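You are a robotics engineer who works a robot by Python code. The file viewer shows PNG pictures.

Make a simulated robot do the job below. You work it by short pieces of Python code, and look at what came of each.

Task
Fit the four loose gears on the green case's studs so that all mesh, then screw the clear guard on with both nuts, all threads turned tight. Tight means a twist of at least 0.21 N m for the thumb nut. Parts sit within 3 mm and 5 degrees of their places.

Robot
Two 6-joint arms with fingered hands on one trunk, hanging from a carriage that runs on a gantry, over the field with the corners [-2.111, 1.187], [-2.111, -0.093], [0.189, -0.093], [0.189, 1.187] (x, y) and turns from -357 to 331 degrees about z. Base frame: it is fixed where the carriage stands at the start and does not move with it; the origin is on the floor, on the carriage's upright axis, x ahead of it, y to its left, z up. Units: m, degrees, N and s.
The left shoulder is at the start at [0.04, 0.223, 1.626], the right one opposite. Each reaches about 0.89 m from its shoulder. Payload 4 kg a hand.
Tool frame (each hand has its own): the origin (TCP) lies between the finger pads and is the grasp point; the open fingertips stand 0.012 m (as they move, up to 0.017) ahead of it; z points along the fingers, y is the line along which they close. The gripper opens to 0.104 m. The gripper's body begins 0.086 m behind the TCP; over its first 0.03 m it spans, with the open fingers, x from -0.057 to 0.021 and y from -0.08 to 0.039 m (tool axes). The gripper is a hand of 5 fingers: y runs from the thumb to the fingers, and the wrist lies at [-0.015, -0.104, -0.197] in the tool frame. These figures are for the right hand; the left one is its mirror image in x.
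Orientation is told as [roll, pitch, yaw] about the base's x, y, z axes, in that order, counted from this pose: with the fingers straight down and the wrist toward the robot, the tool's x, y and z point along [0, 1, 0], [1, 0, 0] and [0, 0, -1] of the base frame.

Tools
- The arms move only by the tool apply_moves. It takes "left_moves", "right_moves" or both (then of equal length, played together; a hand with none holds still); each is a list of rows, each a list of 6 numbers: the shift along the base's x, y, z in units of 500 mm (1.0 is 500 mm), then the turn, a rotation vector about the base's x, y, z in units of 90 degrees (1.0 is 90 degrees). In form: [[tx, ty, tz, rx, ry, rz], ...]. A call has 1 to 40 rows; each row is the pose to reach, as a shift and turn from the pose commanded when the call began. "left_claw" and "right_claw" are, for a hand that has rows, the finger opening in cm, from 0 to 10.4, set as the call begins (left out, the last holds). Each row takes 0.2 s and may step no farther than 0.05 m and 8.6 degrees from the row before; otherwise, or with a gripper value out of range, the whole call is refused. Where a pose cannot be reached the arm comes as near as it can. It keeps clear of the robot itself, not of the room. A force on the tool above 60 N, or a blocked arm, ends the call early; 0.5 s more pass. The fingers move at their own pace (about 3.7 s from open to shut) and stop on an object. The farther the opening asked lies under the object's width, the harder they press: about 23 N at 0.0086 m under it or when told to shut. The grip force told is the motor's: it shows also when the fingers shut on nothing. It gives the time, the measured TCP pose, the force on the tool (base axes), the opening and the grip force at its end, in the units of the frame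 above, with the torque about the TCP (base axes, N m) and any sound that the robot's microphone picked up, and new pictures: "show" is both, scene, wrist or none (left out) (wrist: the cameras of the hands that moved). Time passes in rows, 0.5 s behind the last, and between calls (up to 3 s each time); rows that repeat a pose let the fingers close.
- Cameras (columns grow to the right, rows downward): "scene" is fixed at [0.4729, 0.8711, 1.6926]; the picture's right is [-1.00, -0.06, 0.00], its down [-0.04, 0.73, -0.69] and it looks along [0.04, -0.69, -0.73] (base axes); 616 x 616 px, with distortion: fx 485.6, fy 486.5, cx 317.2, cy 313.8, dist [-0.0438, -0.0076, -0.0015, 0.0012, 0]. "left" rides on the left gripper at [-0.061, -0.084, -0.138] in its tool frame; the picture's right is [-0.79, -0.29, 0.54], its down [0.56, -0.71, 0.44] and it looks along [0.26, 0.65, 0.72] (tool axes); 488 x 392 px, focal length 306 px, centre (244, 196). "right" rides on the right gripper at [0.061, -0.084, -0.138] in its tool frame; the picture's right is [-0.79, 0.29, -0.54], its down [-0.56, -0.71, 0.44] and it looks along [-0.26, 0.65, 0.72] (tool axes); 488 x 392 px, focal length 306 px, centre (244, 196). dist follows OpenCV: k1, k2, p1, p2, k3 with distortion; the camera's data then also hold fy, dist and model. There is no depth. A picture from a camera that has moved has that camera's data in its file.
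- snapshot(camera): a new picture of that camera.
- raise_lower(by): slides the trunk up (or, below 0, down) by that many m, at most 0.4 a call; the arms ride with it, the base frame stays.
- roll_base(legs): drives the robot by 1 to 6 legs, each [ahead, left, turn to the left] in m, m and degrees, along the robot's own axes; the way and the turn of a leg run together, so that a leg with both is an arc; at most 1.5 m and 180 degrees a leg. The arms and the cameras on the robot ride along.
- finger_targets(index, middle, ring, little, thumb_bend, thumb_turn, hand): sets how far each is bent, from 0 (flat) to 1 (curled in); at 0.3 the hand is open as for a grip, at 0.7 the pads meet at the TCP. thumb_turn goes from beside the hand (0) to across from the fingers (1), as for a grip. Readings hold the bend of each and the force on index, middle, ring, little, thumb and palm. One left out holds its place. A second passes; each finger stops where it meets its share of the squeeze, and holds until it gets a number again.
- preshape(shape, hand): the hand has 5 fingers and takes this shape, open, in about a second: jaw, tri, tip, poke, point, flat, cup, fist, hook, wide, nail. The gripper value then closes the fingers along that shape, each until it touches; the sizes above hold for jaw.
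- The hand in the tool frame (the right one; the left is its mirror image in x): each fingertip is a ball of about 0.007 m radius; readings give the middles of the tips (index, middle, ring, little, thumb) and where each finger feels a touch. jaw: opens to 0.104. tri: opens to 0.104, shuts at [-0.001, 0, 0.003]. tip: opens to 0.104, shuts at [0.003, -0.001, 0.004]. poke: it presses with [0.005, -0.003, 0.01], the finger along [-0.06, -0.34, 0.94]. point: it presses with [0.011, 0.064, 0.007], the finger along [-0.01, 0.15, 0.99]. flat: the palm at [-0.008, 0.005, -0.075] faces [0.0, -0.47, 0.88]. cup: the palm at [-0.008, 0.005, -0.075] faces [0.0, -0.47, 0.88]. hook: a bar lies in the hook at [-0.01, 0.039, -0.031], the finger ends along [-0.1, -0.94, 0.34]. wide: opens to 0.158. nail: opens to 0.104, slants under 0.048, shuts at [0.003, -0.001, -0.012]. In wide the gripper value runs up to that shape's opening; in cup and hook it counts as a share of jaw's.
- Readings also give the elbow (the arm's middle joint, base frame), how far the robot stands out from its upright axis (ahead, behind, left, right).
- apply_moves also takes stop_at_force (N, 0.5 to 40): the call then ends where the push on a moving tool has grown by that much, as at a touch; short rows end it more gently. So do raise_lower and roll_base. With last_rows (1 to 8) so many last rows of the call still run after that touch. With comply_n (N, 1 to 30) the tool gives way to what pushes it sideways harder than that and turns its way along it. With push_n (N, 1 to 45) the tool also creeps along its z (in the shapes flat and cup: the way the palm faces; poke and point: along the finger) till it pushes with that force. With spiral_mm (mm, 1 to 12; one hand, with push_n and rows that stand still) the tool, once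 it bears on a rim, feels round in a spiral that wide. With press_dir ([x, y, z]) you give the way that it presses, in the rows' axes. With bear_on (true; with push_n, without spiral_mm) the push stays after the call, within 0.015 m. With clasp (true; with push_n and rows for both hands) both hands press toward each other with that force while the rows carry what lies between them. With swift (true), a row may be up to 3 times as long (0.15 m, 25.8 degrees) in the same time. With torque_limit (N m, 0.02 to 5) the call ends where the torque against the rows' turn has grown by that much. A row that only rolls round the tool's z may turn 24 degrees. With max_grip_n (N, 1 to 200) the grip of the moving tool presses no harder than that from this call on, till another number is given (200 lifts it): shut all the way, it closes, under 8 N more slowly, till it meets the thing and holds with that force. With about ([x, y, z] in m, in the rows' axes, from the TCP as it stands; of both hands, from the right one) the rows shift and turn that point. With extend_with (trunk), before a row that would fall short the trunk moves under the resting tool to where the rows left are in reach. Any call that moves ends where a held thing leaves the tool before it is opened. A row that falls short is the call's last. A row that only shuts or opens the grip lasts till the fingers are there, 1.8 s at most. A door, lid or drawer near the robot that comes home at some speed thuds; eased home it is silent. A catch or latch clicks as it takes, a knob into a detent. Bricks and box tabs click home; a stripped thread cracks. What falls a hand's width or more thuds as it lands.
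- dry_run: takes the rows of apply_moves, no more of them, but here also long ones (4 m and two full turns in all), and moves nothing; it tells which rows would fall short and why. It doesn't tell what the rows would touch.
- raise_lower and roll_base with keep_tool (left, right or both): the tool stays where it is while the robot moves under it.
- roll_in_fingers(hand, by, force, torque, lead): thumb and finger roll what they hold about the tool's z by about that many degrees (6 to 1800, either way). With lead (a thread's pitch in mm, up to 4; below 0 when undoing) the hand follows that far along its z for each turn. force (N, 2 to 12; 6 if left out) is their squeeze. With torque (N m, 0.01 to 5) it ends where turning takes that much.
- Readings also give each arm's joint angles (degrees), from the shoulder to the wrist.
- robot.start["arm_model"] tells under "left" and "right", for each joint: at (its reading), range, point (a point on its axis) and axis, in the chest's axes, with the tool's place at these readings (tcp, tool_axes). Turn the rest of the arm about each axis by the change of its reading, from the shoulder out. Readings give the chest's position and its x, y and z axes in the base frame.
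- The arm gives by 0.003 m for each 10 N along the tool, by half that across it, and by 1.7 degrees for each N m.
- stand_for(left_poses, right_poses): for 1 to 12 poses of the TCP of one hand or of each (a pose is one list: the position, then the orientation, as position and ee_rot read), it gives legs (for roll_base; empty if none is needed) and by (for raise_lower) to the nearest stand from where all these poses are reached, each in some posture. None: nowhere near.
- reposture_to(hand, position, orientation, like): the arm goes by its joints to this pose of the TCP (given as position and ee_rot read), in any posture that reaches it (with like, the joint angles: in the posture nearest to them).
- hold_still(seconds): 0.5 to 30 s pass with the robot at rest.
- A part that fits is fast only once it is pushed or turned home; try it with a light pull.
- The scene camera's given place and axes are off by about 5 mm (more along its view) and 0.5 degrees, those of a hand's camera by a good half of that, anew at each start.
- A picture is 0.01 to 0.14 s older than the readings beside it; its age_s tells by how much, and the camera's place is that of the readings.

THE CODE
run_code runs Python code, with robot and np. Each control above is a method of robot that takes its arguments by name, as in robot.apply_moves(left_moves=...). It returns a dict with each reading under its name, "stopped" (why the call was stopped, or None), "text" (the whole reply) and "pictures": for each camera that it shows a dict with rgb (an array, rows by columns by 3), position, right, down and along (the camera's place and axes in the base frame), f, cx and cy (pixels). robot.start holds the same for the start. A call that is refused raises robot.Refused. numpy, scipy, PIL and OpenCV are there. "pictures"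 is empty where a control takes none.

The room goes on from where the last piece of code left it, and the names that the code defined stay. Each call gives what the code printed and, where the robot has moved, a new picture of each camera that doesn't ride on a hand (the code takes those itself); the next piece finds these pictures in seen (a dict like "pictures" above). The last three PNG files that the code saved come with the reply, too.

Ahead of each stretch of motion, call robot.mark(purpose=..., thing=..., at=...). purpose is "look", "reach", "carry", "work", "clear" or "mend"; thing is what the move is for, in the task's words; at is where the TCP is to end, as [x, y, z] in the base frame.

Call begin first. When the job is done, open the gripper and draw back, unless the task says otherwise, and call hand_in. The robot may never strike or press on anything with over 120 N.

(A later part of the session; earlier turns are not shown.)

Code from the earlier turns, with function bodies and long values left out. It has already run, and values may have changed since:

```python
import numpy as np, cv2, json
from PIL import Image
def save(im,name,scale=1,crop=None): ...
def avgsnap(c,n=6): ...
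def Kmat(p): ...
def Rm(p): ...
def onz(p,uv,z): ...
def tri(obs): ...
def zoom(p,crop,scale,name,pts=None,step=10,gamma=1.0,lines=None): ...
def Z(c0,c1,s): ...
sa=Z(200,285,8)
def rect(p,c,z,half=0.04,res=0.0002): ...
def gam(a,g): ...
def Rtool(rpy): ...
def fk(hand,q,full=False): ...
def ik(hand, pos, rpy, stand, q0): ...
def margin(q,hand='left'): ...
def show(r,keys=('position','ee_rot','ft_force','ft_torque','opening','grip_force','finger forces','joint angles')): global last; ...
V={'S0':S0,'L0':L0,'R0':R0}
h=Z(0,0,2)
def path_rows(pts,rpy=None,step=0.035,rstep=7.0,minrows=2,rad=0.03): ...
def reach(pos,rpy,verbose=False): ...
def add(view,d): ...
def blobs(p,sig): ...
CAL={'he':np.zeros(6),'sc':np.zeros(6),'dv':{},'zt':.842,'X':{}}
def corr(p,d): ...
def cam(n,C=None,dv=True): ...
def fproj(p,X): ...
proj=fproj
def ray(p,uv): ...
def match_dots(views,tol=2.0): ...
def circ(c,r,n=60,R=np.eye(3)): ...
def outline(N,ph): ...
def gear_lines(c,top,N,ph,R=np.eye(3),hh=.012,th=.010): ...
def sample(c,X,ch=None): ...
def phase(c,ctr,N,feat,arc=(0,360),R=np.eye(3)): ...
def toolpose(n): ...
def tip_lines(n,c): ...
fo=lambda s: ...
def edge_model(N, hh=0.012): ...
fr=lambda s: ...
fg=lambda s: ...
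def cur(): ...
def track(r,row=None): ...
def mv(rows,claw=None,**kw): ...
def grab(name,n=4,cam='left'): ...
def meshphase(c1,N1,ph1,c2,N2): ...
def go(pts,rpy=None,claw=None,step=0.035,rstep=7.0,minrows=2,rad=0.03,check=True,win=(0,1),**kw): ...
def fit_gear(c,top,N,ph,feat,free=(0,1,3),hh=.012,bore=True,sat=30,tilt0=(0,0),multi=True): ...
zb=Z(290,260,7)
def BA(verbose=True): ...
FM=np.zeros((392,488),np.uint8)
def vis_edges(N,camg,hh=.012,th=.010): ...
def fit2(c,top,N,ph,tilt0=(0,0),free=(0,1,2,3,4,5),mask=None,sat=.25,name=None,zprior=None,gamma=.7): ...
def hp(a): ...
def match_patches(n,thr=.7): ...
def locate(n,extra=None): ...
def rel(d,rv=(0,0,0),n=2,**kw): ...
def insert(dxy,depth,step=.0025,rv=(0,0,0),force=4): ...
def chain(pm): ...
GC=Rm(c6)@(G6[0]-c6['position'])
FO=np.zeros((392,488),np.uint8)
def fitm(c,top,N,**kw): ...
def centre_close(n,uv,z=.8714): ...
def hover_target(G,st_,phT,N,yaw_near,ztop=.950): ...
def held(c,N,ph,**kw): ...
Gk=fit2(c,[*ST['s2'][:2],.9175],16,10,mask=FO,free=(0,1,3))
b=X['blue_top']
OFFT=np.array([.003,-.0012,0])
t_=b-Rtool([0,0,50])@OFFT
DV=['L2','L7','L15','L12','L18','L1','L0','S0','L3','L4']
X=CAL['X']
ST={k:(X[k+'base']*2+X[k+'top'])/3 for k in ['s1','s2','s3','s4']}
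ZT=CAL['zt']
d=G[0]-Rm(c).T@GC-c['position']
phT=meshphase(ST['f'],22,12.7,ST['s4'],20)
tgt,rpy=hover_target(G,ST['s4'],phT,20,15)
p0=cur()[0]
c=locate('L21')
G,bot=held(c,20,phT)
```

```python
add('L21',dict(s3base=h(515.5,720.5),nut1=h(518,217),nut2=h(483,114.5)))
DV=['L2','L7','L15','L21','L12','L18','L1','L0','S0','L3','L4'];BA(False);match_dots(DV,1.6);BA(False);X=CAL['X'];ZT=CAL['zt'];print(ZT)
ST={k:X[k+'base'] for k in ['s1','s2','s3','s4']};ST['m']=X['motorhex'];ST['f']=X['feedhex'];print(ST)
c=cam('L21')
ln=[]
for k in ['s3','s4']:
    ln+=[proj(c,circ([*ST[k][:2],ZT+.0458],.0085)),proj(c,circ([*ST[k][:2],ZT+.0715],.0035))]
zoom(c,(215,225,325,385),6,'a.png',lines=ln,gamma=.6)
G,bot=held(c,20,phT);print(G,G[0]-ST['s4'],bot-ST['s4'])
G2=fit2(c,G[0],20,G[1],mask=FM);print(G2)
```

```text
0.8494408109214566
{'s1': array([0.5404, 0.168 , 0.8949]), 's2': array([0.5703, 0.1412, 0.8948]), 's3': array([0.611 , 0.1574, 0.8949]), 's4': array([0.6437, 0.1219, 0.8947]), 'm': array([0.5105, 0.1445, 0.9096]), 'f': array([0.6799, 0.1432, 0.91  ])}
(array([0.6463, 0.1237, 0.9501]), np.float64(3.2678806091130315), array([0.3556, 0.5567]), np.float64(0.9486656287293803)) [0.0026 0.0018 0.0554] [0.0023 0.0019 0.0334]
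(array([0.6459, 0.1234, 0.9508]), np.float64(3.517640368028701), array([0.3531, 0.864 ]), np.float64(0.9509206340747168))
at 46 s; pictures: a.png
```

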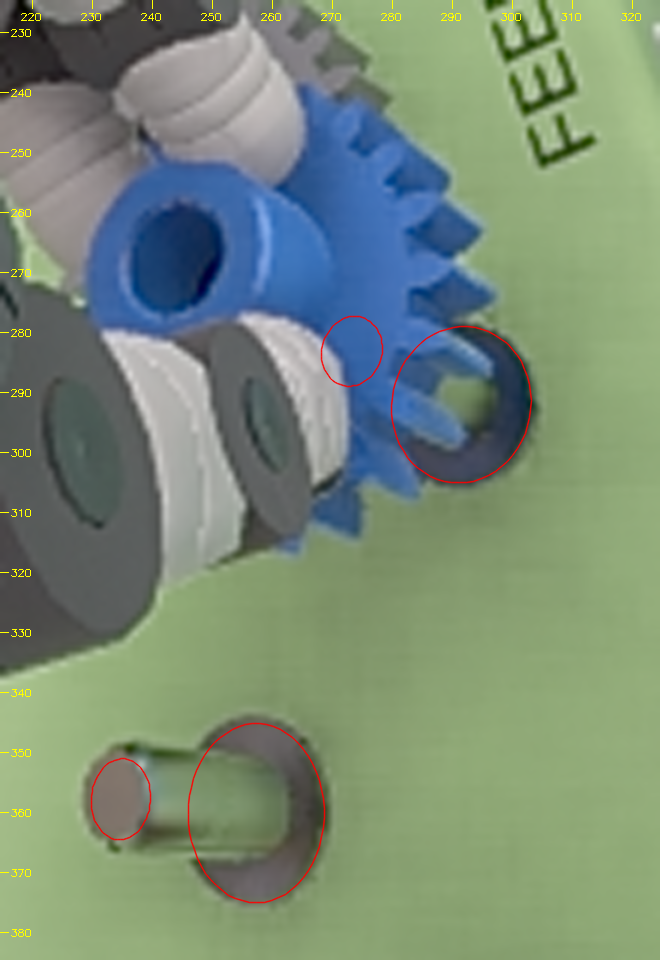

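```python
phT=meshphase(ST['f'],22,12.7,ST['s4'],20)
dxy=(ST['s4']-(bot+G[0])/2)[:2]+[-.0003,-.0003];dph=phT-G[1];print(dxy,dph)
insert(dxy,G[0][2]-.9172,rv=(0,-.3,dph),force=6)
grab('L22');c=locate('L22');G,bot=held(c,20,phT);print(G)
zoom(c,(170,190,370,390),4.5,'l.png',gamma=.55)
pw=meshphase(ST['s2'],16,12.55,ST['s3'],28);print('white',pw,'blue wanted',meshphase(ST['s3'],28,pw,ST['s4'],20))
```

```text
[-0.0027 -0.0022] 1.7189675828777848
t 49.5 stopped: None
  position [0.6428, 0.1193, 0.9176]; ee_rot [0.0, -0.3, 9.4]; ft_force [1.6, 0.4, 0.8]; ft_torque [0.04, 0.01, -0.03]; opening 0.0127; grip_force 13.4; finger forces [7.4, 7.8, 0.0, 0.1, 12.4, 0.0]; joint angles [13.6, 2.0, 0.0, 82.1, -12.4, -61.3, 24.3]
  extra {'left_touch': [[-0.0032, 0.0068, 0.0039], [0.0082, 0.0071, 0.0044], None, None, [-0.0005, -0.0116, 0.0031]], "left joints allow a turn about the tool's z of": [120.0, -110.0]}
  est [0.6434 0.1189 0.9173] [-0.032  -0.2976  9.4735]
locate L22 case pts 1 dots 31 med 0.09 max 0.53 [-0.4883 -0.2778 -0.3831] [0.0204 0.0746 0.0423]
(array([0.6444, 0.1221, 0.9174]), np.float64(4.1149018382703595), array([0.7201, 1.1319]), np.float64(0.9320847647840634))
white 7.669327650645386 blue wanted 10.706003720777076
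at 49 s; pictures: scene, l.png
```

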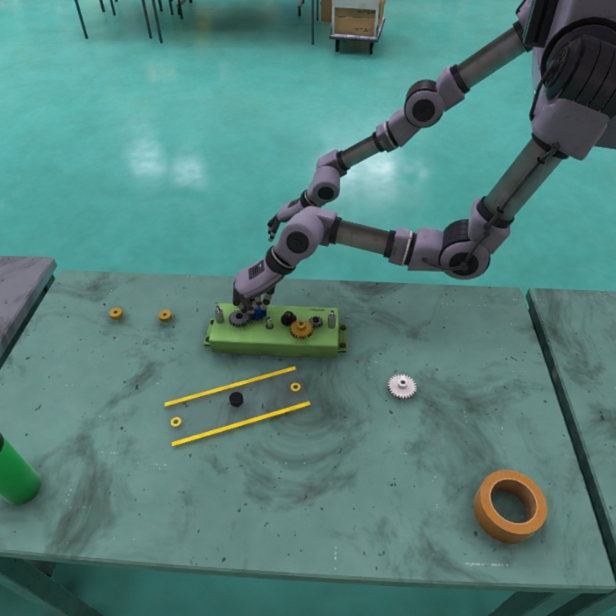

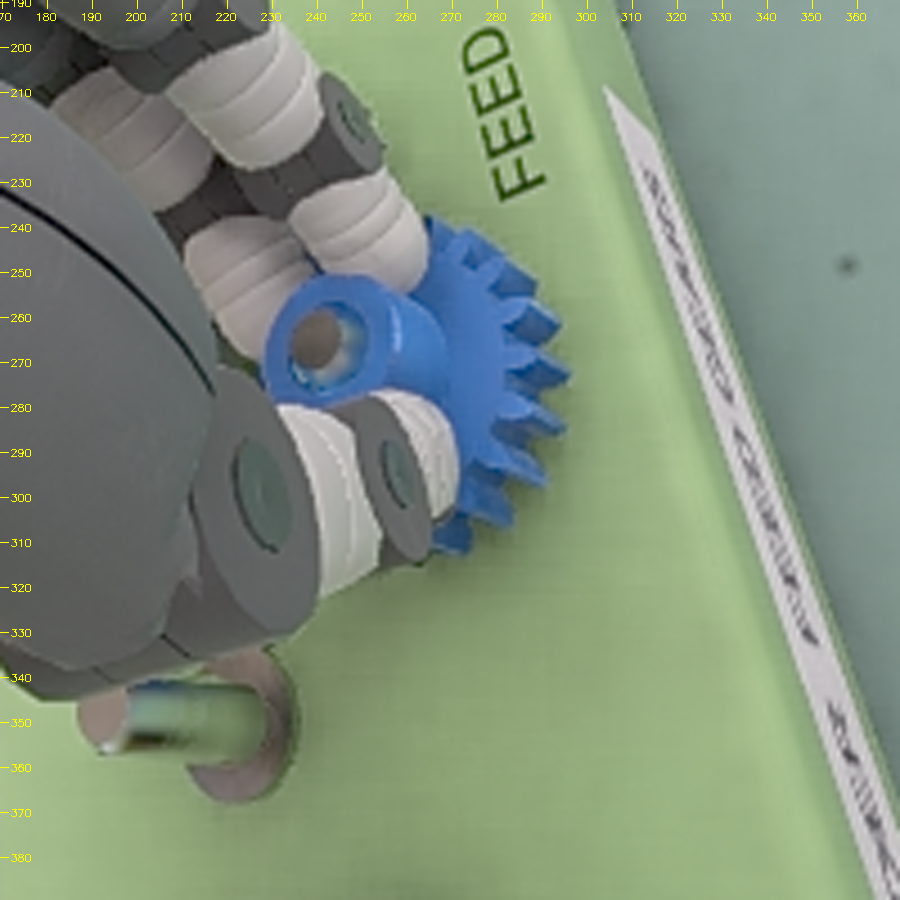

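```python
xs=np.linspace(.50,.72,1100);zs=np.linspace(.895,.85,225);XX,ZZ=np.meshgrid(xs,zs);ims=[]
for n in ['L22','L21']:
    cc=cam(n);uv=proj(cc,np.c_[XX.ravel(),np.full(XX.size,.0925),ZZ.ravel()]).reshape(*XX.shape,2).astype(np.float32)
    ims.append(cv2.remap(np.asarray(cc['rgb'],np.float32),uv[...,0],uv[...,1],cv2.INTER_CUBIC))
save(np.vstack(ims),'lab.png')
robot.mark(purpose='work',thing='blue gear',at=[0.643,0.119,0.917])
rel([.0005,0,0],[0,0,6],2,torque_limit=.15)
robot.mark(purpose='clear',thing='blue gear',at=[0.643,0.119,0.97])
mv([[0]*6],claw=2.7)
grab('L23');c=locate('L23')
Gb=fitm(c,[*ST['s4'][:2],.9174],20,mask=FO,free=(0,1,2,3));print(Gb)
zoom(c,(170,190,370,390),4,'a.png',gamma=.55)
```

```text
t 50.2 stopped: None
  position [0.6429, 0.1194, 0.9172]; ee_rot [-0.1, -0.4, 15.3]; ft_force [2.2, 1.9, 2.1]; ft_torque [-0.02, 0.0, 0.0]; opening 0.0127; grip_force 13.9; finger forces [8.0, 8.1, 0.1, 0.0, 13.1, 0.1]; joint angles [14.1, 0.7, 0.0, 80.7, -17.7, -61.8, 31.2]
  extra {'left_touch': [[-0.0051, 0.0071, 0.0041], [0.0079, 0.007, 0.0037], None, None, [-0.0005, -0.0109, 0.0034]], "left joints allow a turn about the tool's z of": [120.0, -100.0]}
  est [0.6437 0.119  0.9173] [-0.0481 -0.3219 15.4323]
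t 51.7 stopped: None
  position [0.6437, 0.1185, 0.9163]; ee_rot [0.0, -0.3, 15.3]; ft_force [0.2, -0.6, 0.9]; ft_torque [0.0, -0.03, 0.0]; opening 0.0316; grip_force 0.0; finger forces [0.1, 1.3, 0.0, 0.0, 0.0, 0.0]; joint angles [14.0, 0.5, 0.0, 80.6, -17.9, -61.9, 31.3]
  extra {'left_mean force': [0.64, 0.79, 1.65], 'left_touch': [None, [0.011, 0.0214, 0.0111], None, None, None], 'right_mean force': [-0.02, 0.34, 0.0], "left joints allow a turn about the tool's z of": [120.0, -100.0]}
  est [0.6437 0.1189 0.9171] [-0.0383 -0.3174 15.4053]
locate L23 case pts 1 dots 32 med 0.12 max 0.56 [-0.0118  0.0021 -0.9084] [-0.0463  0.0465  0.0019]
(array([0.6424, 0.1199, 0.9215]), np.float64(10.236891460884511), array([0., 0.]), np.float64(0.9379509397004866))
at 52 s; pictures: scene, lab.png, a.png
```

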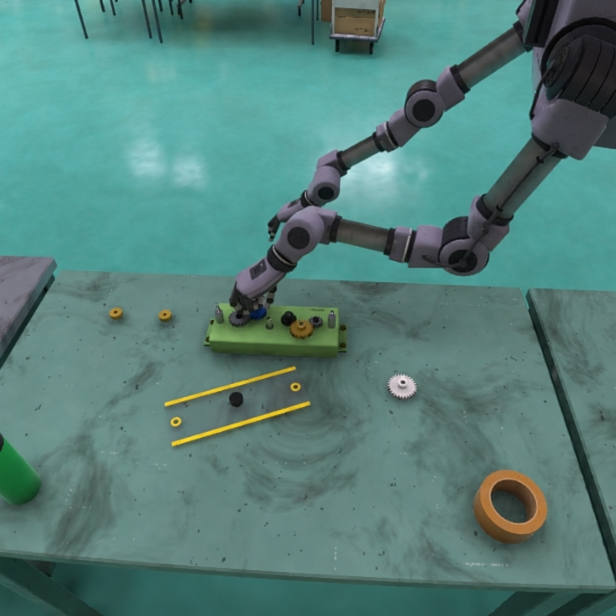

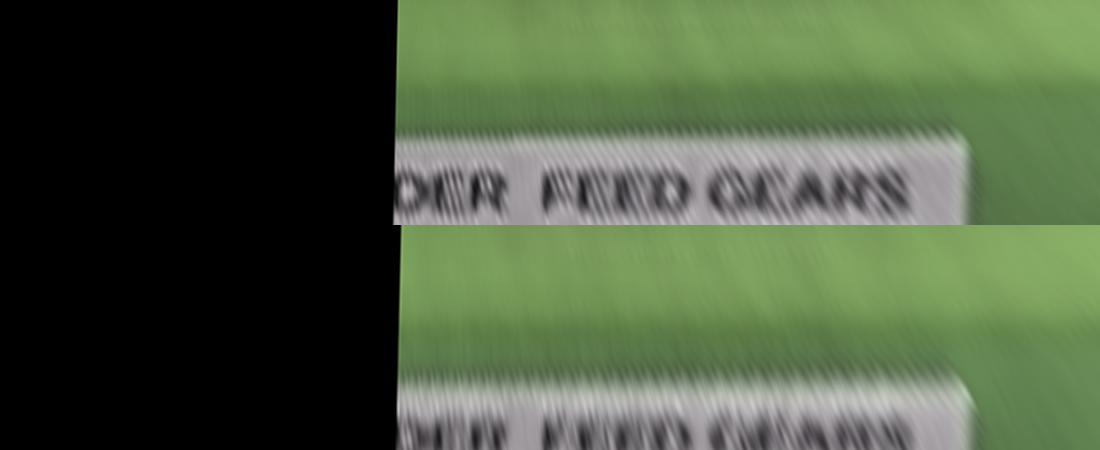

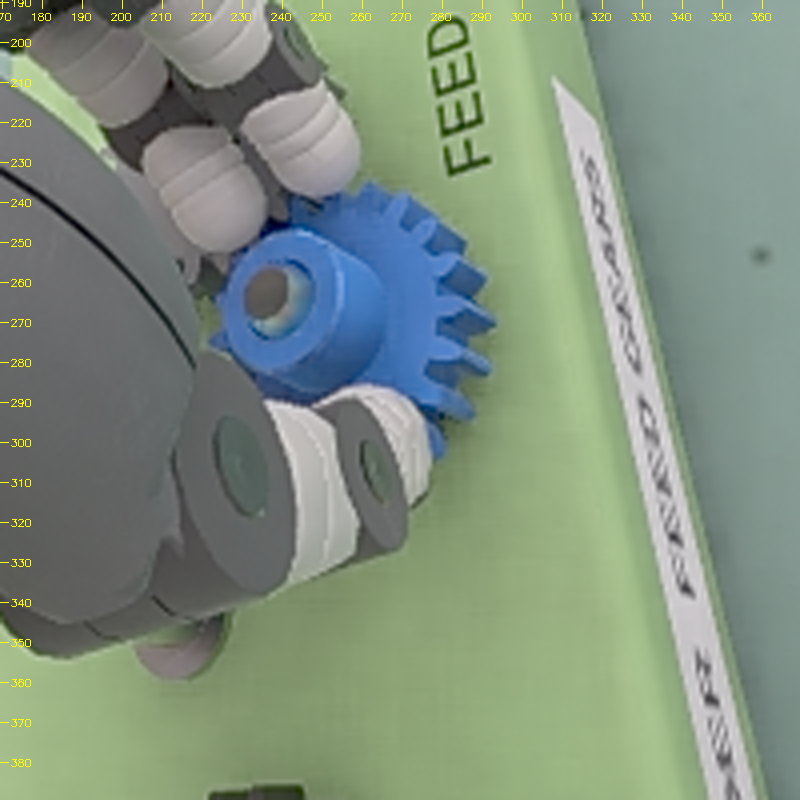

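```python
Gb=fit2(c,[*ST['s4'][:2],.9174],20,10,mask=FO,free=(0,1,3));print(Gb)
b=X['white_top'];print(b)
robot.mark(purpose='reach',thing='white gear',at=[float(b[0]),float(b[1]),0.872])
t_=b-Rtool([0,0,10])@OFFT
p0=cur()[0]
go([[p0[0],p0[1],.982],[t_[0]+.02,t_[1]-.01,.97],[t_[0],t_[1],.892]],[0,0,10],claw=3.2,step=.045,rad=.035,win=(.2,.9))
grab('L24');save(V['L24']['rgb'],'l.png',2)
```

```text
(array([0.6438, 0.122 , 0.9174]), np.float64(10.782114365010884), array([0., 0.]), np.float64(0.9238600766877614))
[0.3237 0.2754 0.8716]
t 55.0 stopped: None
  position [0.3248, 0.2729, 0.8904]; ee_rot [0.4, 0.2, 10.0]; ft_force [0.6, -0.1, 0.1]; ft_torque [0.0, -0.01, 0.01]; opening 0.0328; grip_force 0.1; finger forces [0.0, 0.0, 0.1, 0.0, 0.0, 0.0]; joint angles [-50.6, 29.5, 0.0, 118.2, -14.5, -39.8, 59.0]
  extra {"left joints allow a turn about the tool's z of": [60.0, -110.0]}
  est [0.3251 0.2728 0.8912] [ 0.2009  0.1005 10.    ]
at 55 s; pictures: scene, l.png
```

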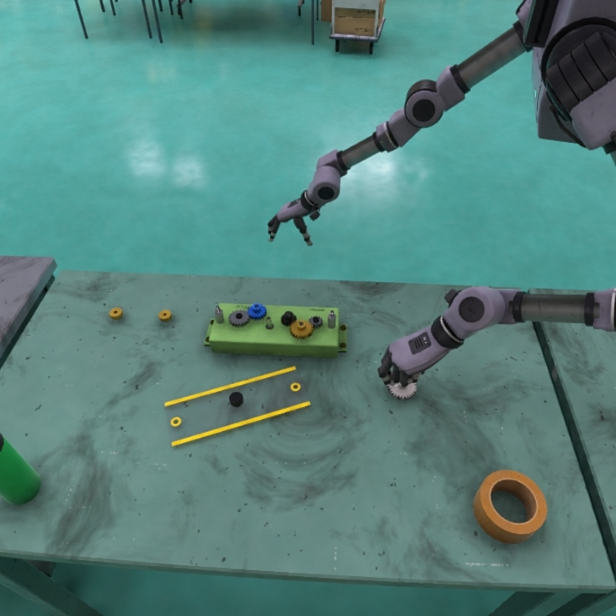

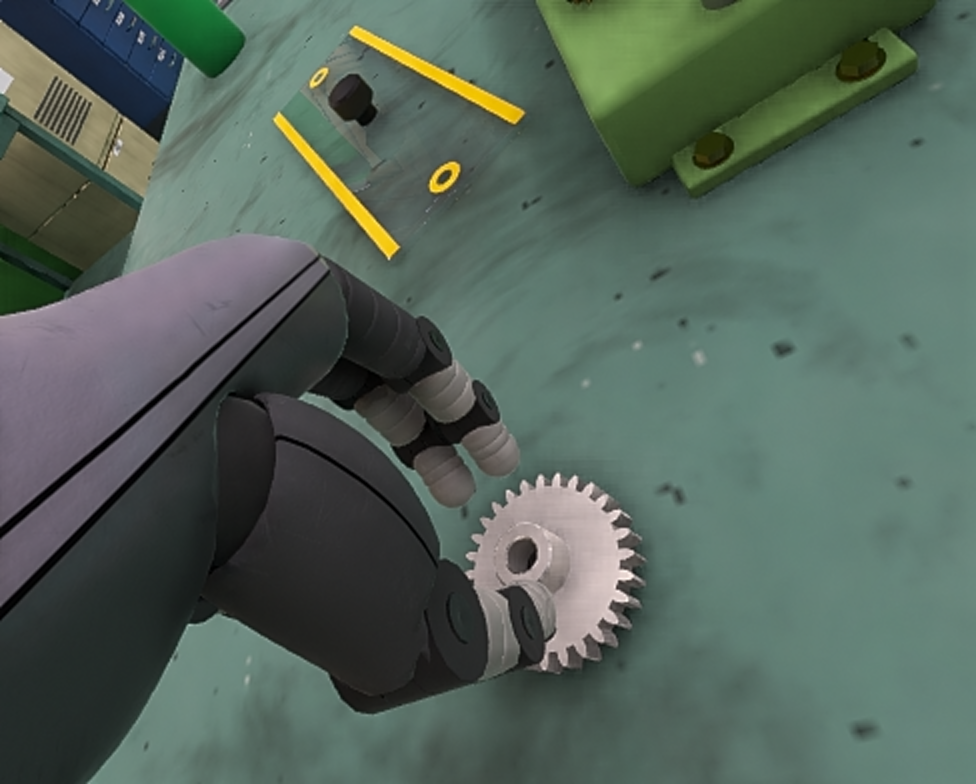

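```python
add('L24',dict(gring1=h(444.5,177.5),gring2=h(319,77),white_top=h(522,555)))
c=locate('L24')
G=fitm(c,onz(c,h(522,555),ZT+.022),28,mask=FO,free=(0,1,3));print(G)
d=G[0]-Rm(c).T@GC-c['position'];print(d)
assert np.abs(d[:2]).max()<.008
p0=cur()[0]
go([p0+[d[0],d[1],d[2]*.4],p0+d],[0,0,10],step=.007,stop_at_force=5,check=False)
grab('L25');c=locate('L25');G=fit2(c,G[0],28,G[1],mask=FO,free=(0,1,3));print(G);assert G[3]>.85
centre_close('L25',proj(c,G[0])[0])
grab('L26');c=locate('L26')
G,bot=held(c,28,G[1],name='f.png');print(G)
assert last['left_grip_force']>8 and last['left_opening']>.009
tgt,rpy=hover_target(G,ST['s3'],7.7,28,-8,.951);print(tgt,rpy)
robot.mark(purpose='carry',thing='white gear',at=[float(tgt[0]),float(tgt[1]),0.918])
p0=cur()[0]
go([[p0[0],p0[1],.93],[.42,.235,.98],[tgt[0]-.01,tgt[1]+.003,.98],tgt],rpy,step=.042,rad=.035,win=(.2,1))
grab('L27');c=locate('L27')
G,bot=held(c,28,7.7);print(G,G[0]-ST['s3'],bot-ST['s3'])
save(V['L27']['rgb'],'l.png',2)
```

```text
locate L24 case pts 3 dots 14 med 0.19 max 0.84 [ 0.1409 -1.5272 -0.3415] [-0.0428 -0.0029 -0.0253]
(array([0.3238, 0.2755, 0.8714]), np.float64(1.0575697871873166), array([0., 0.]), np.float64(0.9172856475010719))
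[-0.0013  0.0001 -0.0191]
t 56.3 stopped: None
  position [0.325, 0.2711, 0.8718]; ee_rot [-0.1, -0.2, 10.1]; ft_force [-0.2, -0.7, 1.0]; ft_torque [0.06, -0.01, 0.03]; opening 0.0325; grip_force 0.1; finger forces [0.4, 0.9, 0.0, 0.0, 0.0, 0.0]; joint angles [-48.6, 26.5, 0.0, 114.3, -15.0, -36.8, 56.8]
  extra {'left_touch': [[-0.0064, 0.0241, 0.0121], [0.0105, 0.0213, 0.0124], None, None, None], "left joints allow a turn about the tool's z of": [170.0, -110.0]}
  est [0.3242 0.2722 0.872 ] [-0.0344 -0.0688 10.0344]
locate L25 case pts 0 dots 13 med 0.12 max 0.55 [ 0.151   0.9113 -1.4809] [-0.0551  0.0001  0.0042]
(array([0.3239, 0.2757, 0.8714]), np.float64(0.880952308230597), array([0., 0.]), np.float64(0.9250390436286963))
locate L25 case pts 0 dots 13 med 0.12 max 0.55 [ 0.151   0.9113 -1.4809] [-0.0551  0.0001  0.0042]
[-0.0009  0.0008  0.0001]
t 58.1 stopped: None
  position [0.3238, 0.2728, 0.872]; ee_rot [0.0, -0.1, 10.1]; ft_force [0.4, -0.3, 0.8]; ft_torque [-0.01, 0.02, -0.01]; opening 0.0125; grip_force 9.7; finger forces [4.2, 4.7, 0.0, 0.1, 8.8, 0.0]; joint angles [-49.0, 26.8, 0.0, 114.3, -15.2, -36.6, 57.4]
  extra {'left_mean force': [0.29, -0.03, 0.68], 'left_touch': [[-0.0039, 0.0075, 0.0042], [0.007, 0.0079, 0.0046], None, None, [0.0015, -0.0108, 0.0029]], 'right_mean force': [0.0, -0.13, 0.19], "left joints allow a turn about the tool's z of": [170.0, -110.0]}
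  est [0.3235 0.273  0.8721] [-0.0252 -0.0771 10.0519]
[[-0.0058, 0.011, 0.004], [0.0098, 0.0107, 0.0034], [0.0254, -0.0067, -0.0613], [0.042, -0.0089, -0.0658], [0.0001, -0.0161, 0.0032]]
locate L26 case pts 0 dots 14 med 0.17 max 0.61 [-0.3709 -0.7768  0.4197] [-0.0652  0.0844  0.0765]
(array([0.3227, 0.2756, 0.8715]), np.float64(12.67970012097225), array([-0.1548,  0.0276]), np.float64(0.9247867362376766))
[0.6109 0.1546 0.9516] [0, 0, np.float64(-7.784926393526664)]
t 61.2 stopped: None
  position [0.6133, 0.1545, 0.9516]; ee_rot [0.1, -0.1, -7.6]; ft_force [0.1, -0.5, -0.6]; ft_torque [-0.02, 0.02, 0.02]; opening 0.0118; grip_force 9.7; finger forces [5.7, 5.9, 0.1, 0.0, 11.2, 0.0]; joint angles [7.0, 12.3, 0.0, 97.7, 8.5, -67.7, 6.5]
  extra {'left_touch': [[-0.0044, 0.008, 0.0043], [0.007, 0.0085, 0.0041], None, None, [0.0009, -0.0111, 0.0029]], "left joints allow a turn about the tool's z of": [140.0, -170.0]}
  est [0.6121 0.1545 0.9516] [ 0.0482 -0.0482 -7.6958]
locate L27 case pts 1 dots 31 med 0.06 max 0.79 [0.2975 0.3396 0.5416] [ 0.016  -0.0717 -0.0792]
(array([0.6117, 0.1566, 0.9506]), np.float64(7.16146585016683), array([-0.4682,  0.5705]), np.float64(0.9331715437256068)) [ 0.0008 -0.0008  0.0557] [ 0.0005 -0.001   0.0337]
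at 61 s; pictures: scene, f.png, l.png
```

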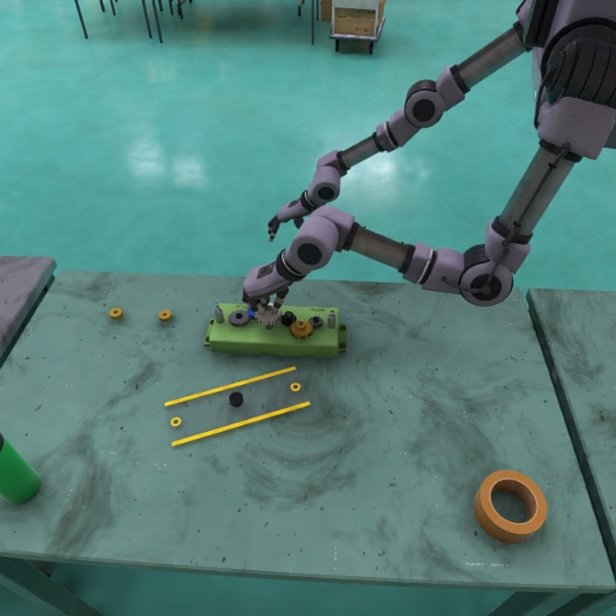

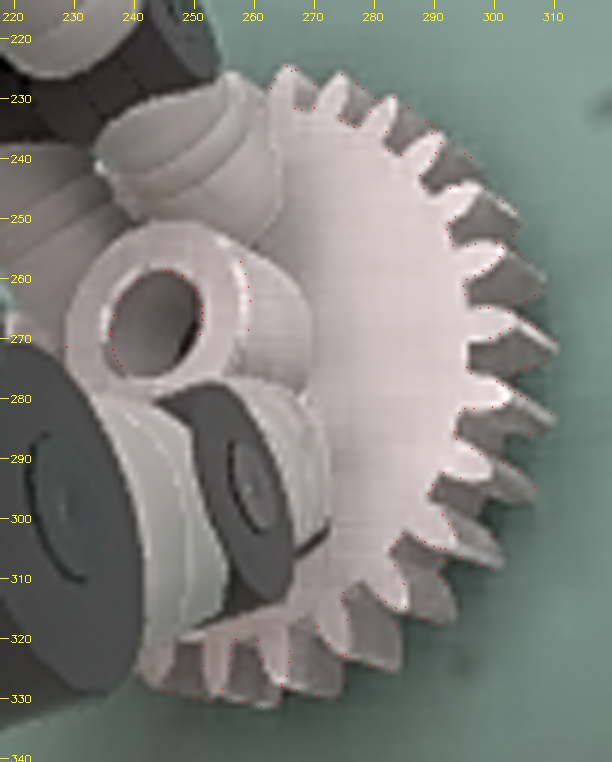

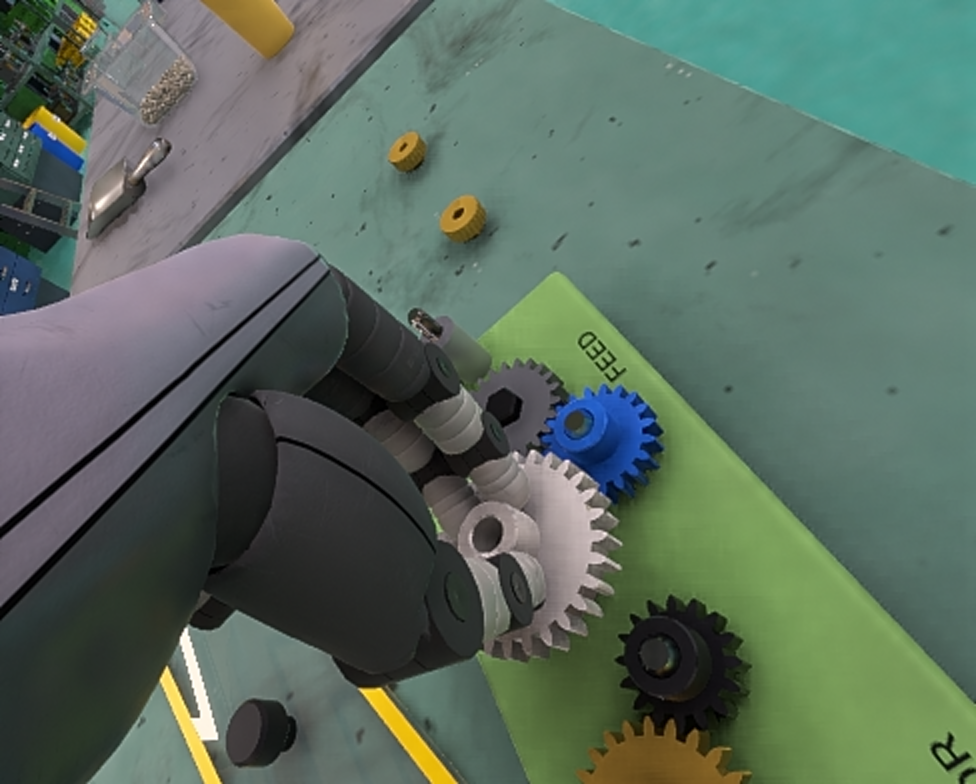

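```python
Gk=fitm(c,[*ST['s2'][:2],.9174],16,free=(0,1,3));Gb=fitm(c,[*ST['s4'][:2],.9174],20,free=(0,1,3));print(Gk,Gb)
pa=meshphase(Gk[0],16,Gk[1],ST['s3'],28);pb=meshphase(Gb[0],20,Gb[1],ST['s3'],28);print(pa,pb)
assert abs(pa-pb)<2.5
phT=(pa+pb)/2
dxy=(ST['s3']-(bot+G[0])/2)[:2]+[-.0001,-.0002];dph=phT-G[1];print(dxy,dph)
insert(dxy,G[0][2]-.9174,rv=(.2,-.2,dph),force=6)
grab('L28');c=locate('L28');G,bot=held(c,28,phT);print(G)
zoom(c,(170,160,390,390),4.5,'l.png',gamma=.6)
```

```text
(array([0.5705, 0.1413, 0.9174]), np.float64(12.497186877777766), array([0., 0.]), np.float64(0.9035541025048639)) (array([0.6438, 0.1218, 0.9174]), np.float64(11.267426569228757), array([0., 0.]), np.float64(0.8495139123390819))
7.534175698177364 7.267427075955734
[-0.0007  0.0007] 0.23933553689971898
t 64.4 stopped: None
  position [0.6112, 0.155, 0.918]; ee_rot [0.0, 0.0, -7.6]; ft_force [0.5, -0.4, 1.4]; ft_torque [0.0, -0.05, 0.0]; opening 0.0123; grip_force 9.7; finger forces [6.6, 6.4, 0.1, 0.0, 10.8, 0.0]; joint angles [6.4, 11.5, 0.0, 92.4, 8.2, -62.0, 5.5]
  extra {'left_touch': [[-0.0034, 0.0069, 0.0038], [0.0066, 0.0081, 0.0044], None, None, [0.0005, -0.0099, 0.0033]], "left joints allow a turn about the tool's z of": [120.0, -150.0]}
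  est [0.6113 0.1551 0.9183] [ 0.1808 -0.1459 -7.5052]
locate L28 case pts 1 dots 30 med 0.09 max 0.85 [-0.2883 -0.8871 -0.3029] [-0.0667  0.0514  0.0916]
(array([0.6117, 0.158 , 0.9175]), np.float64(7.278984122054164), array([0.1807, 0.877 ]), np.float64(0.8672260800894266))
at 64 s; pictures: scene, l.png
```

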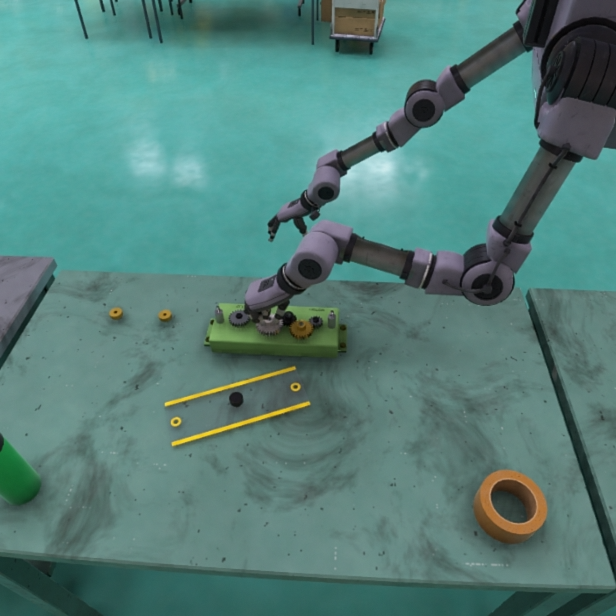

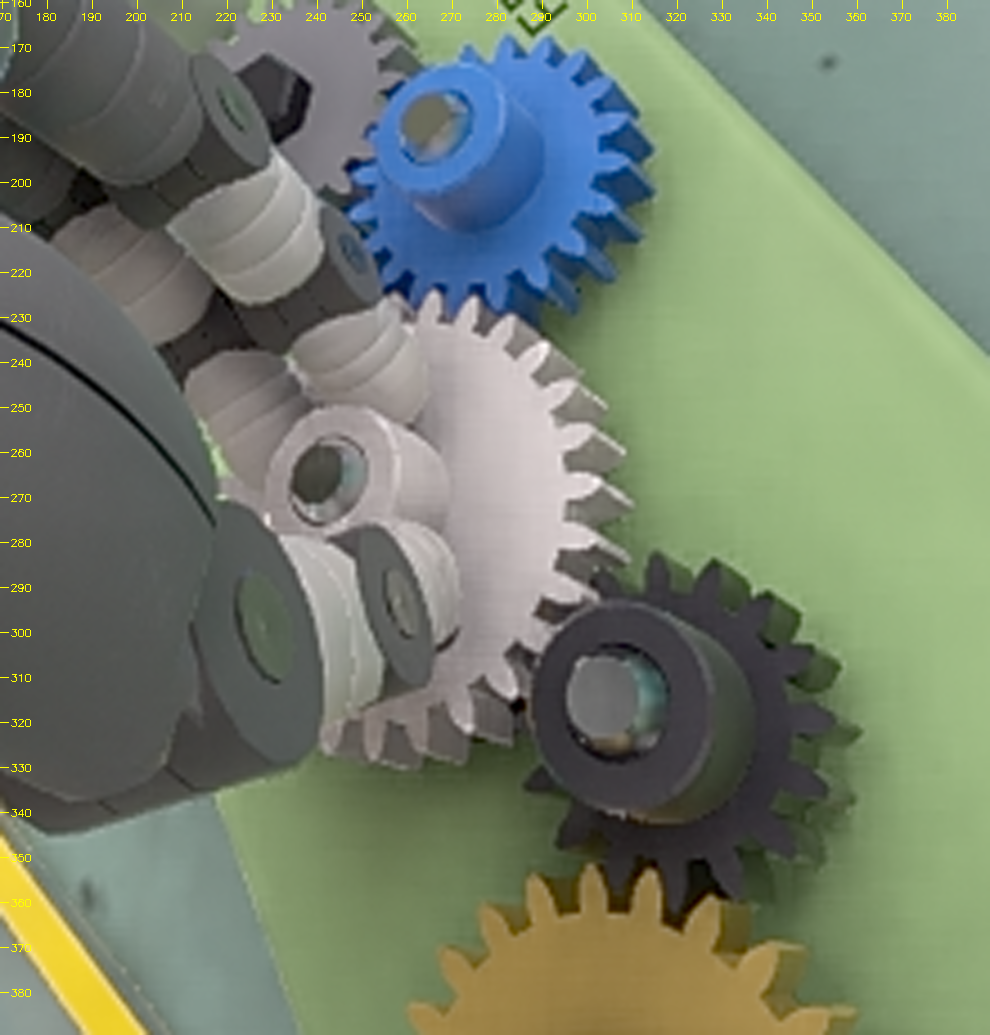

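```python
DV=['L2','L7','L15','L21','L27','L12','L18','L24','L1','L0','S0','L3','L4'];BA(False);match_dots(DV,1.6);BA(False);X=CAL['X'];ZT=CAL['zt'];print(ZT,CAL['he'])
for k in ['gring1','gring2','knob','p1top','p2top','nut1','nut2']: print(k,X[k])
print(np.linalg.norm(X['gring1']-X['gring2']),np.degrees(np.arctan2(*(X['gring2']-X['gring1'])[[1,0]])))
zq=Z(335,130,9)
print('p1 flat top',tri([(cam('L18'),zq(248,169)),(cam('L7'),zb(505,720))]))
print('p1 shoulder',tri([(cam('L18'),zq(352,373)),(cam('L7'),zb(573,735))]))
K=(X['gring1']+X['gring2'])/2
def tile(items,name,size=400,cols=3,gamma=.55):
    ims=[]
    for c_,ctr,half,lines in items:
        u,v=np.round(proj(c_,ctr)[0]).astype(int);hp_=int(half/np.linalg.norm(ctr-c_['position'])*c_['f']*1.2)+2
        cc=dict(c_);cc['rgb']=np.pad(c_['rgb'],((100,100),(100,100),(0,0)))
        zoom(cc,(u-hp_+100,v-hp_+100,u+hp_+100,v+hp_+100),size/(2*hp_),'/tmp/t.png',lines=[proj(c_,l)+100 for l in lines],step=0,gamma=gamma)
        ims.append(cv2.resize(np.array(Image.open('/tmp/t.png')),(size,size)))
    while len(ims)%cols: ims.append(ims[0]*0)
    save(np.vstack([np.hstack(ims[i:i+cols]) for i in range(0,len(ims),cols)]),name)
C3=lambda p,z,r:circ([p[0],p[1],z],r)
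kl=[C3(K,ZT+.0265,.012),C3(K,ZT+.0125,.012),C3(K,ZT+.004,.006)]
tile([(cam(n),K+[0,0,.012],.022,kl) for n in ['L12','L18','L24','L27','L21','L0']],'k.png')
it=[]
for k,ns in [('p1top',['L18','L7','L2']),('p2top',['L7','L15','L27'])]:
    p=X[k]
    for n in ns: it.append((cam(n),p-[0,0,.018],.028,[C3(p,.9385,.003),C3(p,.9262,.009),C3(p,.894,.009),C3(p,.9262,.004)]))
tile(it,'p.png')
it=[]
for k,ns in [('nut1',['L21','L22','L10']),('nut2',['L21','L22','L10'])]:
    p=X[k]
    for n in ns: it.append((cam(n),p-[0,0,.008],.022,[C3(p,ZT+.0165,.015),C3(p,ZT+.0165,.004),C3(p,ZT+.0045,.015),C3(p,ZT,.008)]))
tile(it,'n.png')
```

```text
0.8492038335308757 [ 0.0006 -0.0028  0.0011 -0.003   0.0017  0.0001]
gring1 [0.5443 0.287  0.854 ]
gring2 [0.7731 0.3835 0.8539]
knob [0.6585 0.3351 0.8756]
p1top [0.4753 0.1468 0.9375]
p2top [0.7229 0.1471 0.9371]
nut1 [0.8666 0.1094 0.866 ]
nut2 [0.9855 0.1092 0.8657]
0.2483165238365623 22.87791408175466
p1 flat top (array([0.4754, 0.1469, 0.9388]), [array([ 0.27, -0.09]), array([-0.06,  0.23])])
p1 shoulder (array([0.4752, 0.1467, 0.9229]), [array([-0.36,  0.11]), array([ 0.08, -0.3 ])])
at 64 s; pictures: p.png, t.png, n.png
```

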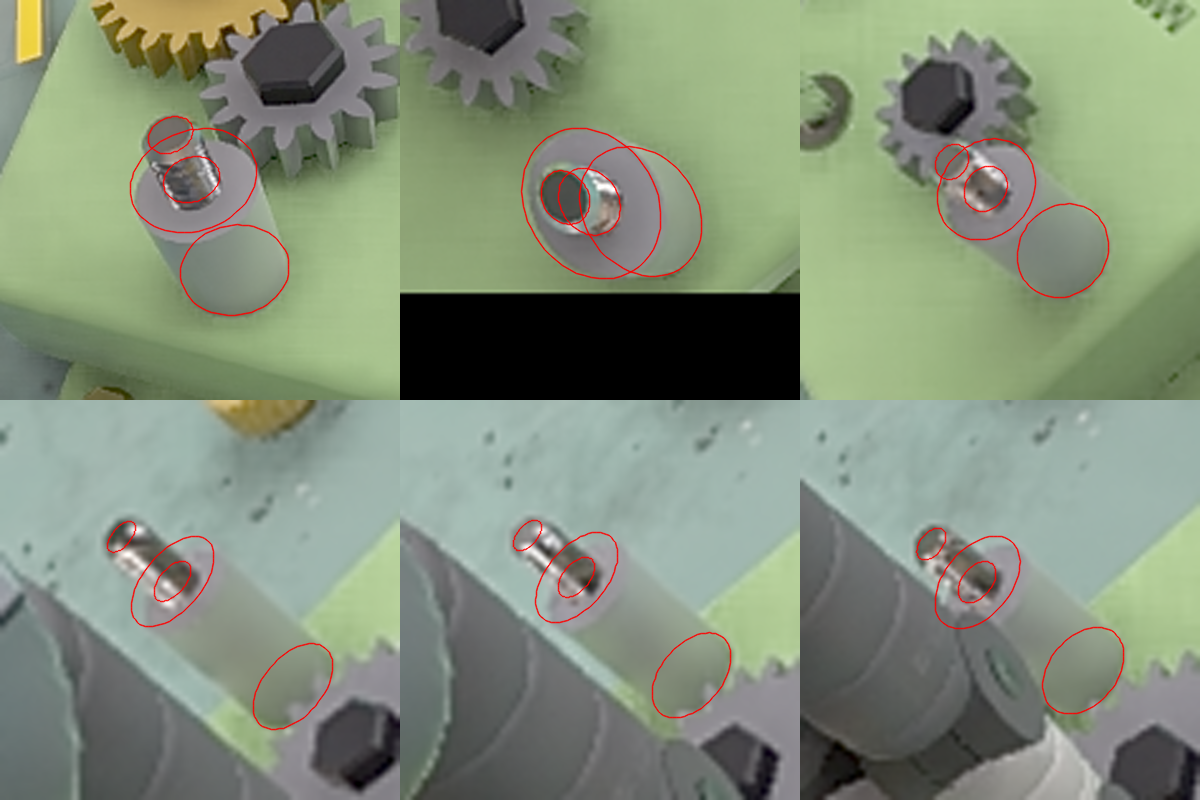

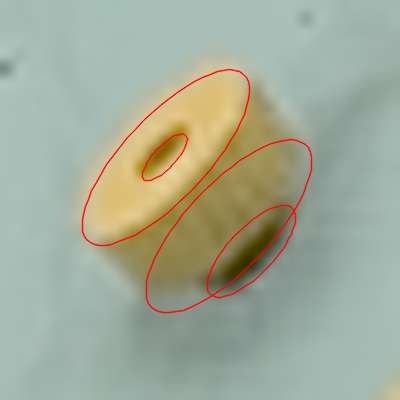

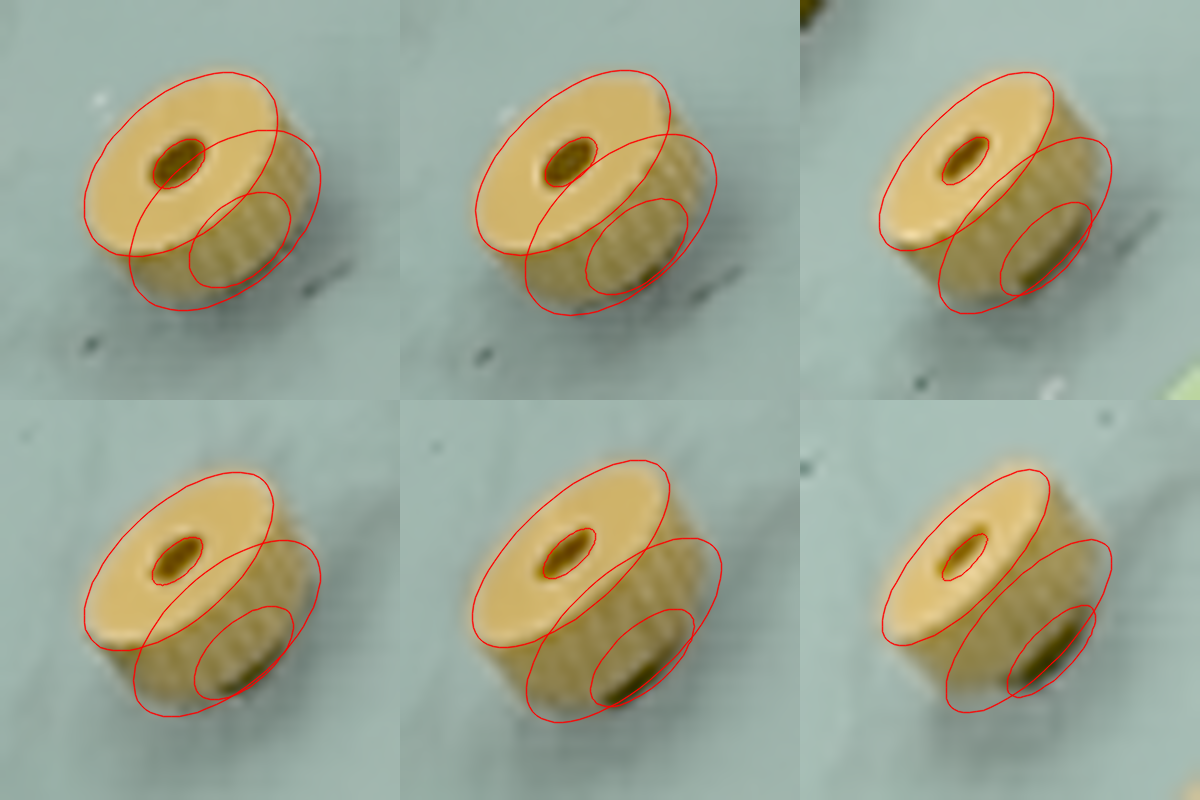

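View /workdir/runs/start0/k.png

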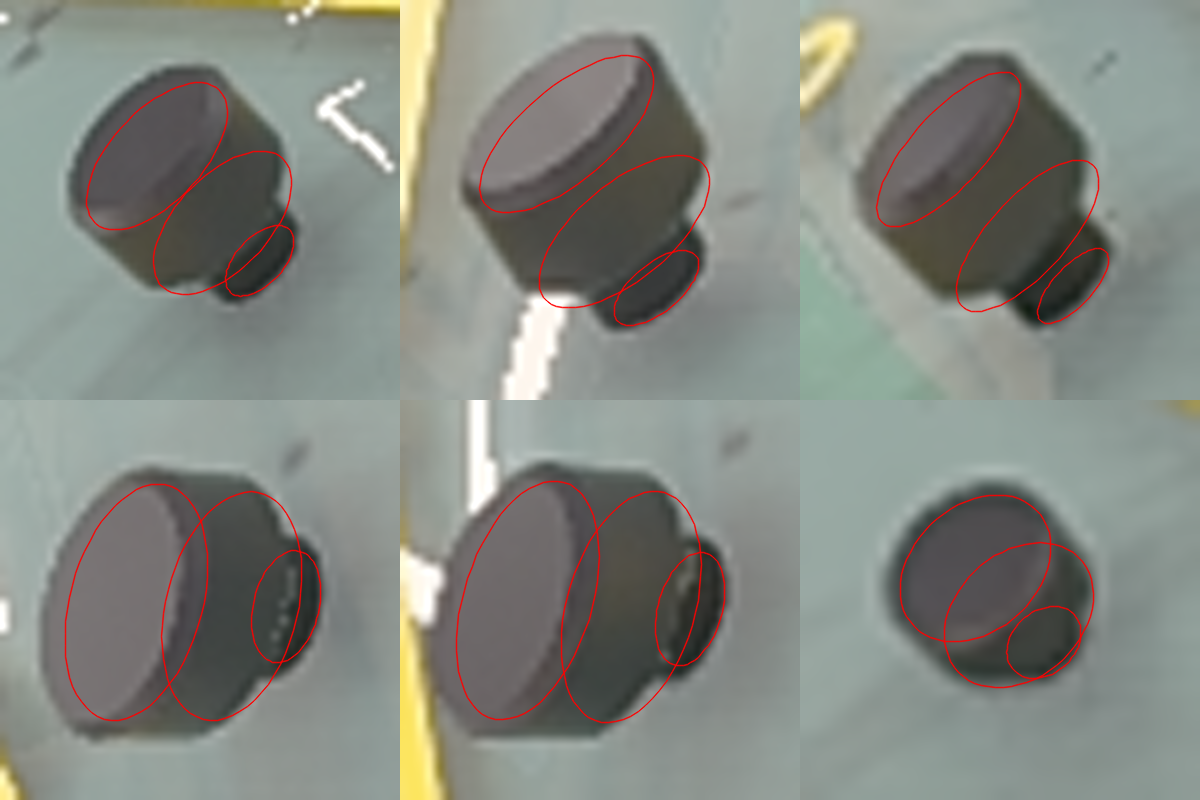

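```python
c=cam('L28');P,R=cur()[0],Rtool(cur()[1])
for a in [-40,-30,-25,-20,-15,-10,0,10,20,40,60,80,90]:
    d=np.array([np.sin(np.radians(-a)),np.cos(np.radians(-a)),0])
    print(a,np.round(proj(c,[P+R@(d*s*.124+[.003,-.001,.022]) for s in (1,-1)])).tolist())
```

```text
-40 [[151.0, 226.0], [550.0, 411.0]]
-30 [[164.0, 204.0], [529.0, 477.0]]
-25 [[172.0, 194.0], [512.0, 507.0]]
-20 [[179.0, 184.0], [491.0, 534.0]]
-15 [[187.0, 175.0], [467.0, 558.0]]
-10 [[196.0, 167.0], [441.0, 577.0]]
0 [[214.0, 151.0], [384.0, 601.0]]
10 [[235.0, 137.0], [327.0, 606.0]]
20 [[257.0, 125.0], [274.0, 595.0]]
40 [[307.0, 110.0], [192.0, 541.0]]
60 [[365.0, 110.0], [144.0, 470.0]]
80 [[431.0, 132.0], [123.0, 398.0]]
90 [[464.0, 155.0], [120.0, 364.0]]
at 64 s; pictures: none, as the robot has not moved
```

```python
robot.mark(purpose='clear',thing='white gear',at=[0.611,0.155,0.96])
mv([[0,0,.001,0,0,0]],claw=2.6)
print(last['left_opening'])
if last['left_opening']<.022: mv([[0]*6])
grab('L29')
robot.mark(purpose='reach',thing='clear guard',at=[float(K[0]),float(K[1]),0.8735])
t_=K-Rtool([0,0,33])@OFFT
p0=cur()[0]
go([[p0[0],p0[1],.965],[t_[0]-.004,t_[1]-.015,.95],[t_[0],t_[1],.898]],[0,0,33],claw=3.9,step=.04,rad=.03,win=(.15,.95))
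grab('L30');save(V['L30']['rgb'],'l.png',2)
grab('S30',6,'scene');zoom(V['S30'],(200,285,360,365),7,'s.png')
```

```text
t 65.9 stopped: None
  position [0.6106, 0.1559, 0.919]; ee_rot [0.0, 0.1, -7.6]; ft_force [0.1, 0.2, 0.1]; ft_torque [0.0, -0.03, -0.05]; opening 0.0273; grip_force 0.1; finger forces [0.0, 0.0, 0.0, 0.0, 0.0, 0.0]; joint angles [6.3, 11.6, 0.0, 92.7, 8.3, -62.2, 5.6]
  extra {"left joints allow a turn about the tool's z of": [120.0, -150.0]}
  est [0.6111 0.1553 0.9188] [ 0.1332 -0.0811 -7.5302]
0.0273
t 68.4 stopped: None
  position [0.6592, 0.3365, 0.9004]; ee_rot [0.2, 0.0, 32.9]; ft_force [0.1, -0.2, 0.3]; ft_torque [0.02, 0.03, -0.01]; opening 0.0388; grip_force 0.1; finger forces [0.1, 0.0, 0.1, 0.1, 0.0, 0.1]; joint angles [15.9, 23.0, 0.0, 66.4, -3.3, -55.6, 45.1]
  extra {"left joints allow a turn about the tool's z of": [80.0, -70.0]}
  est [0.6606 0.3344 0.8988] [ 0.0666  0.     32.9667]
at 68 s; pictures: scene, l.png, s.png
```

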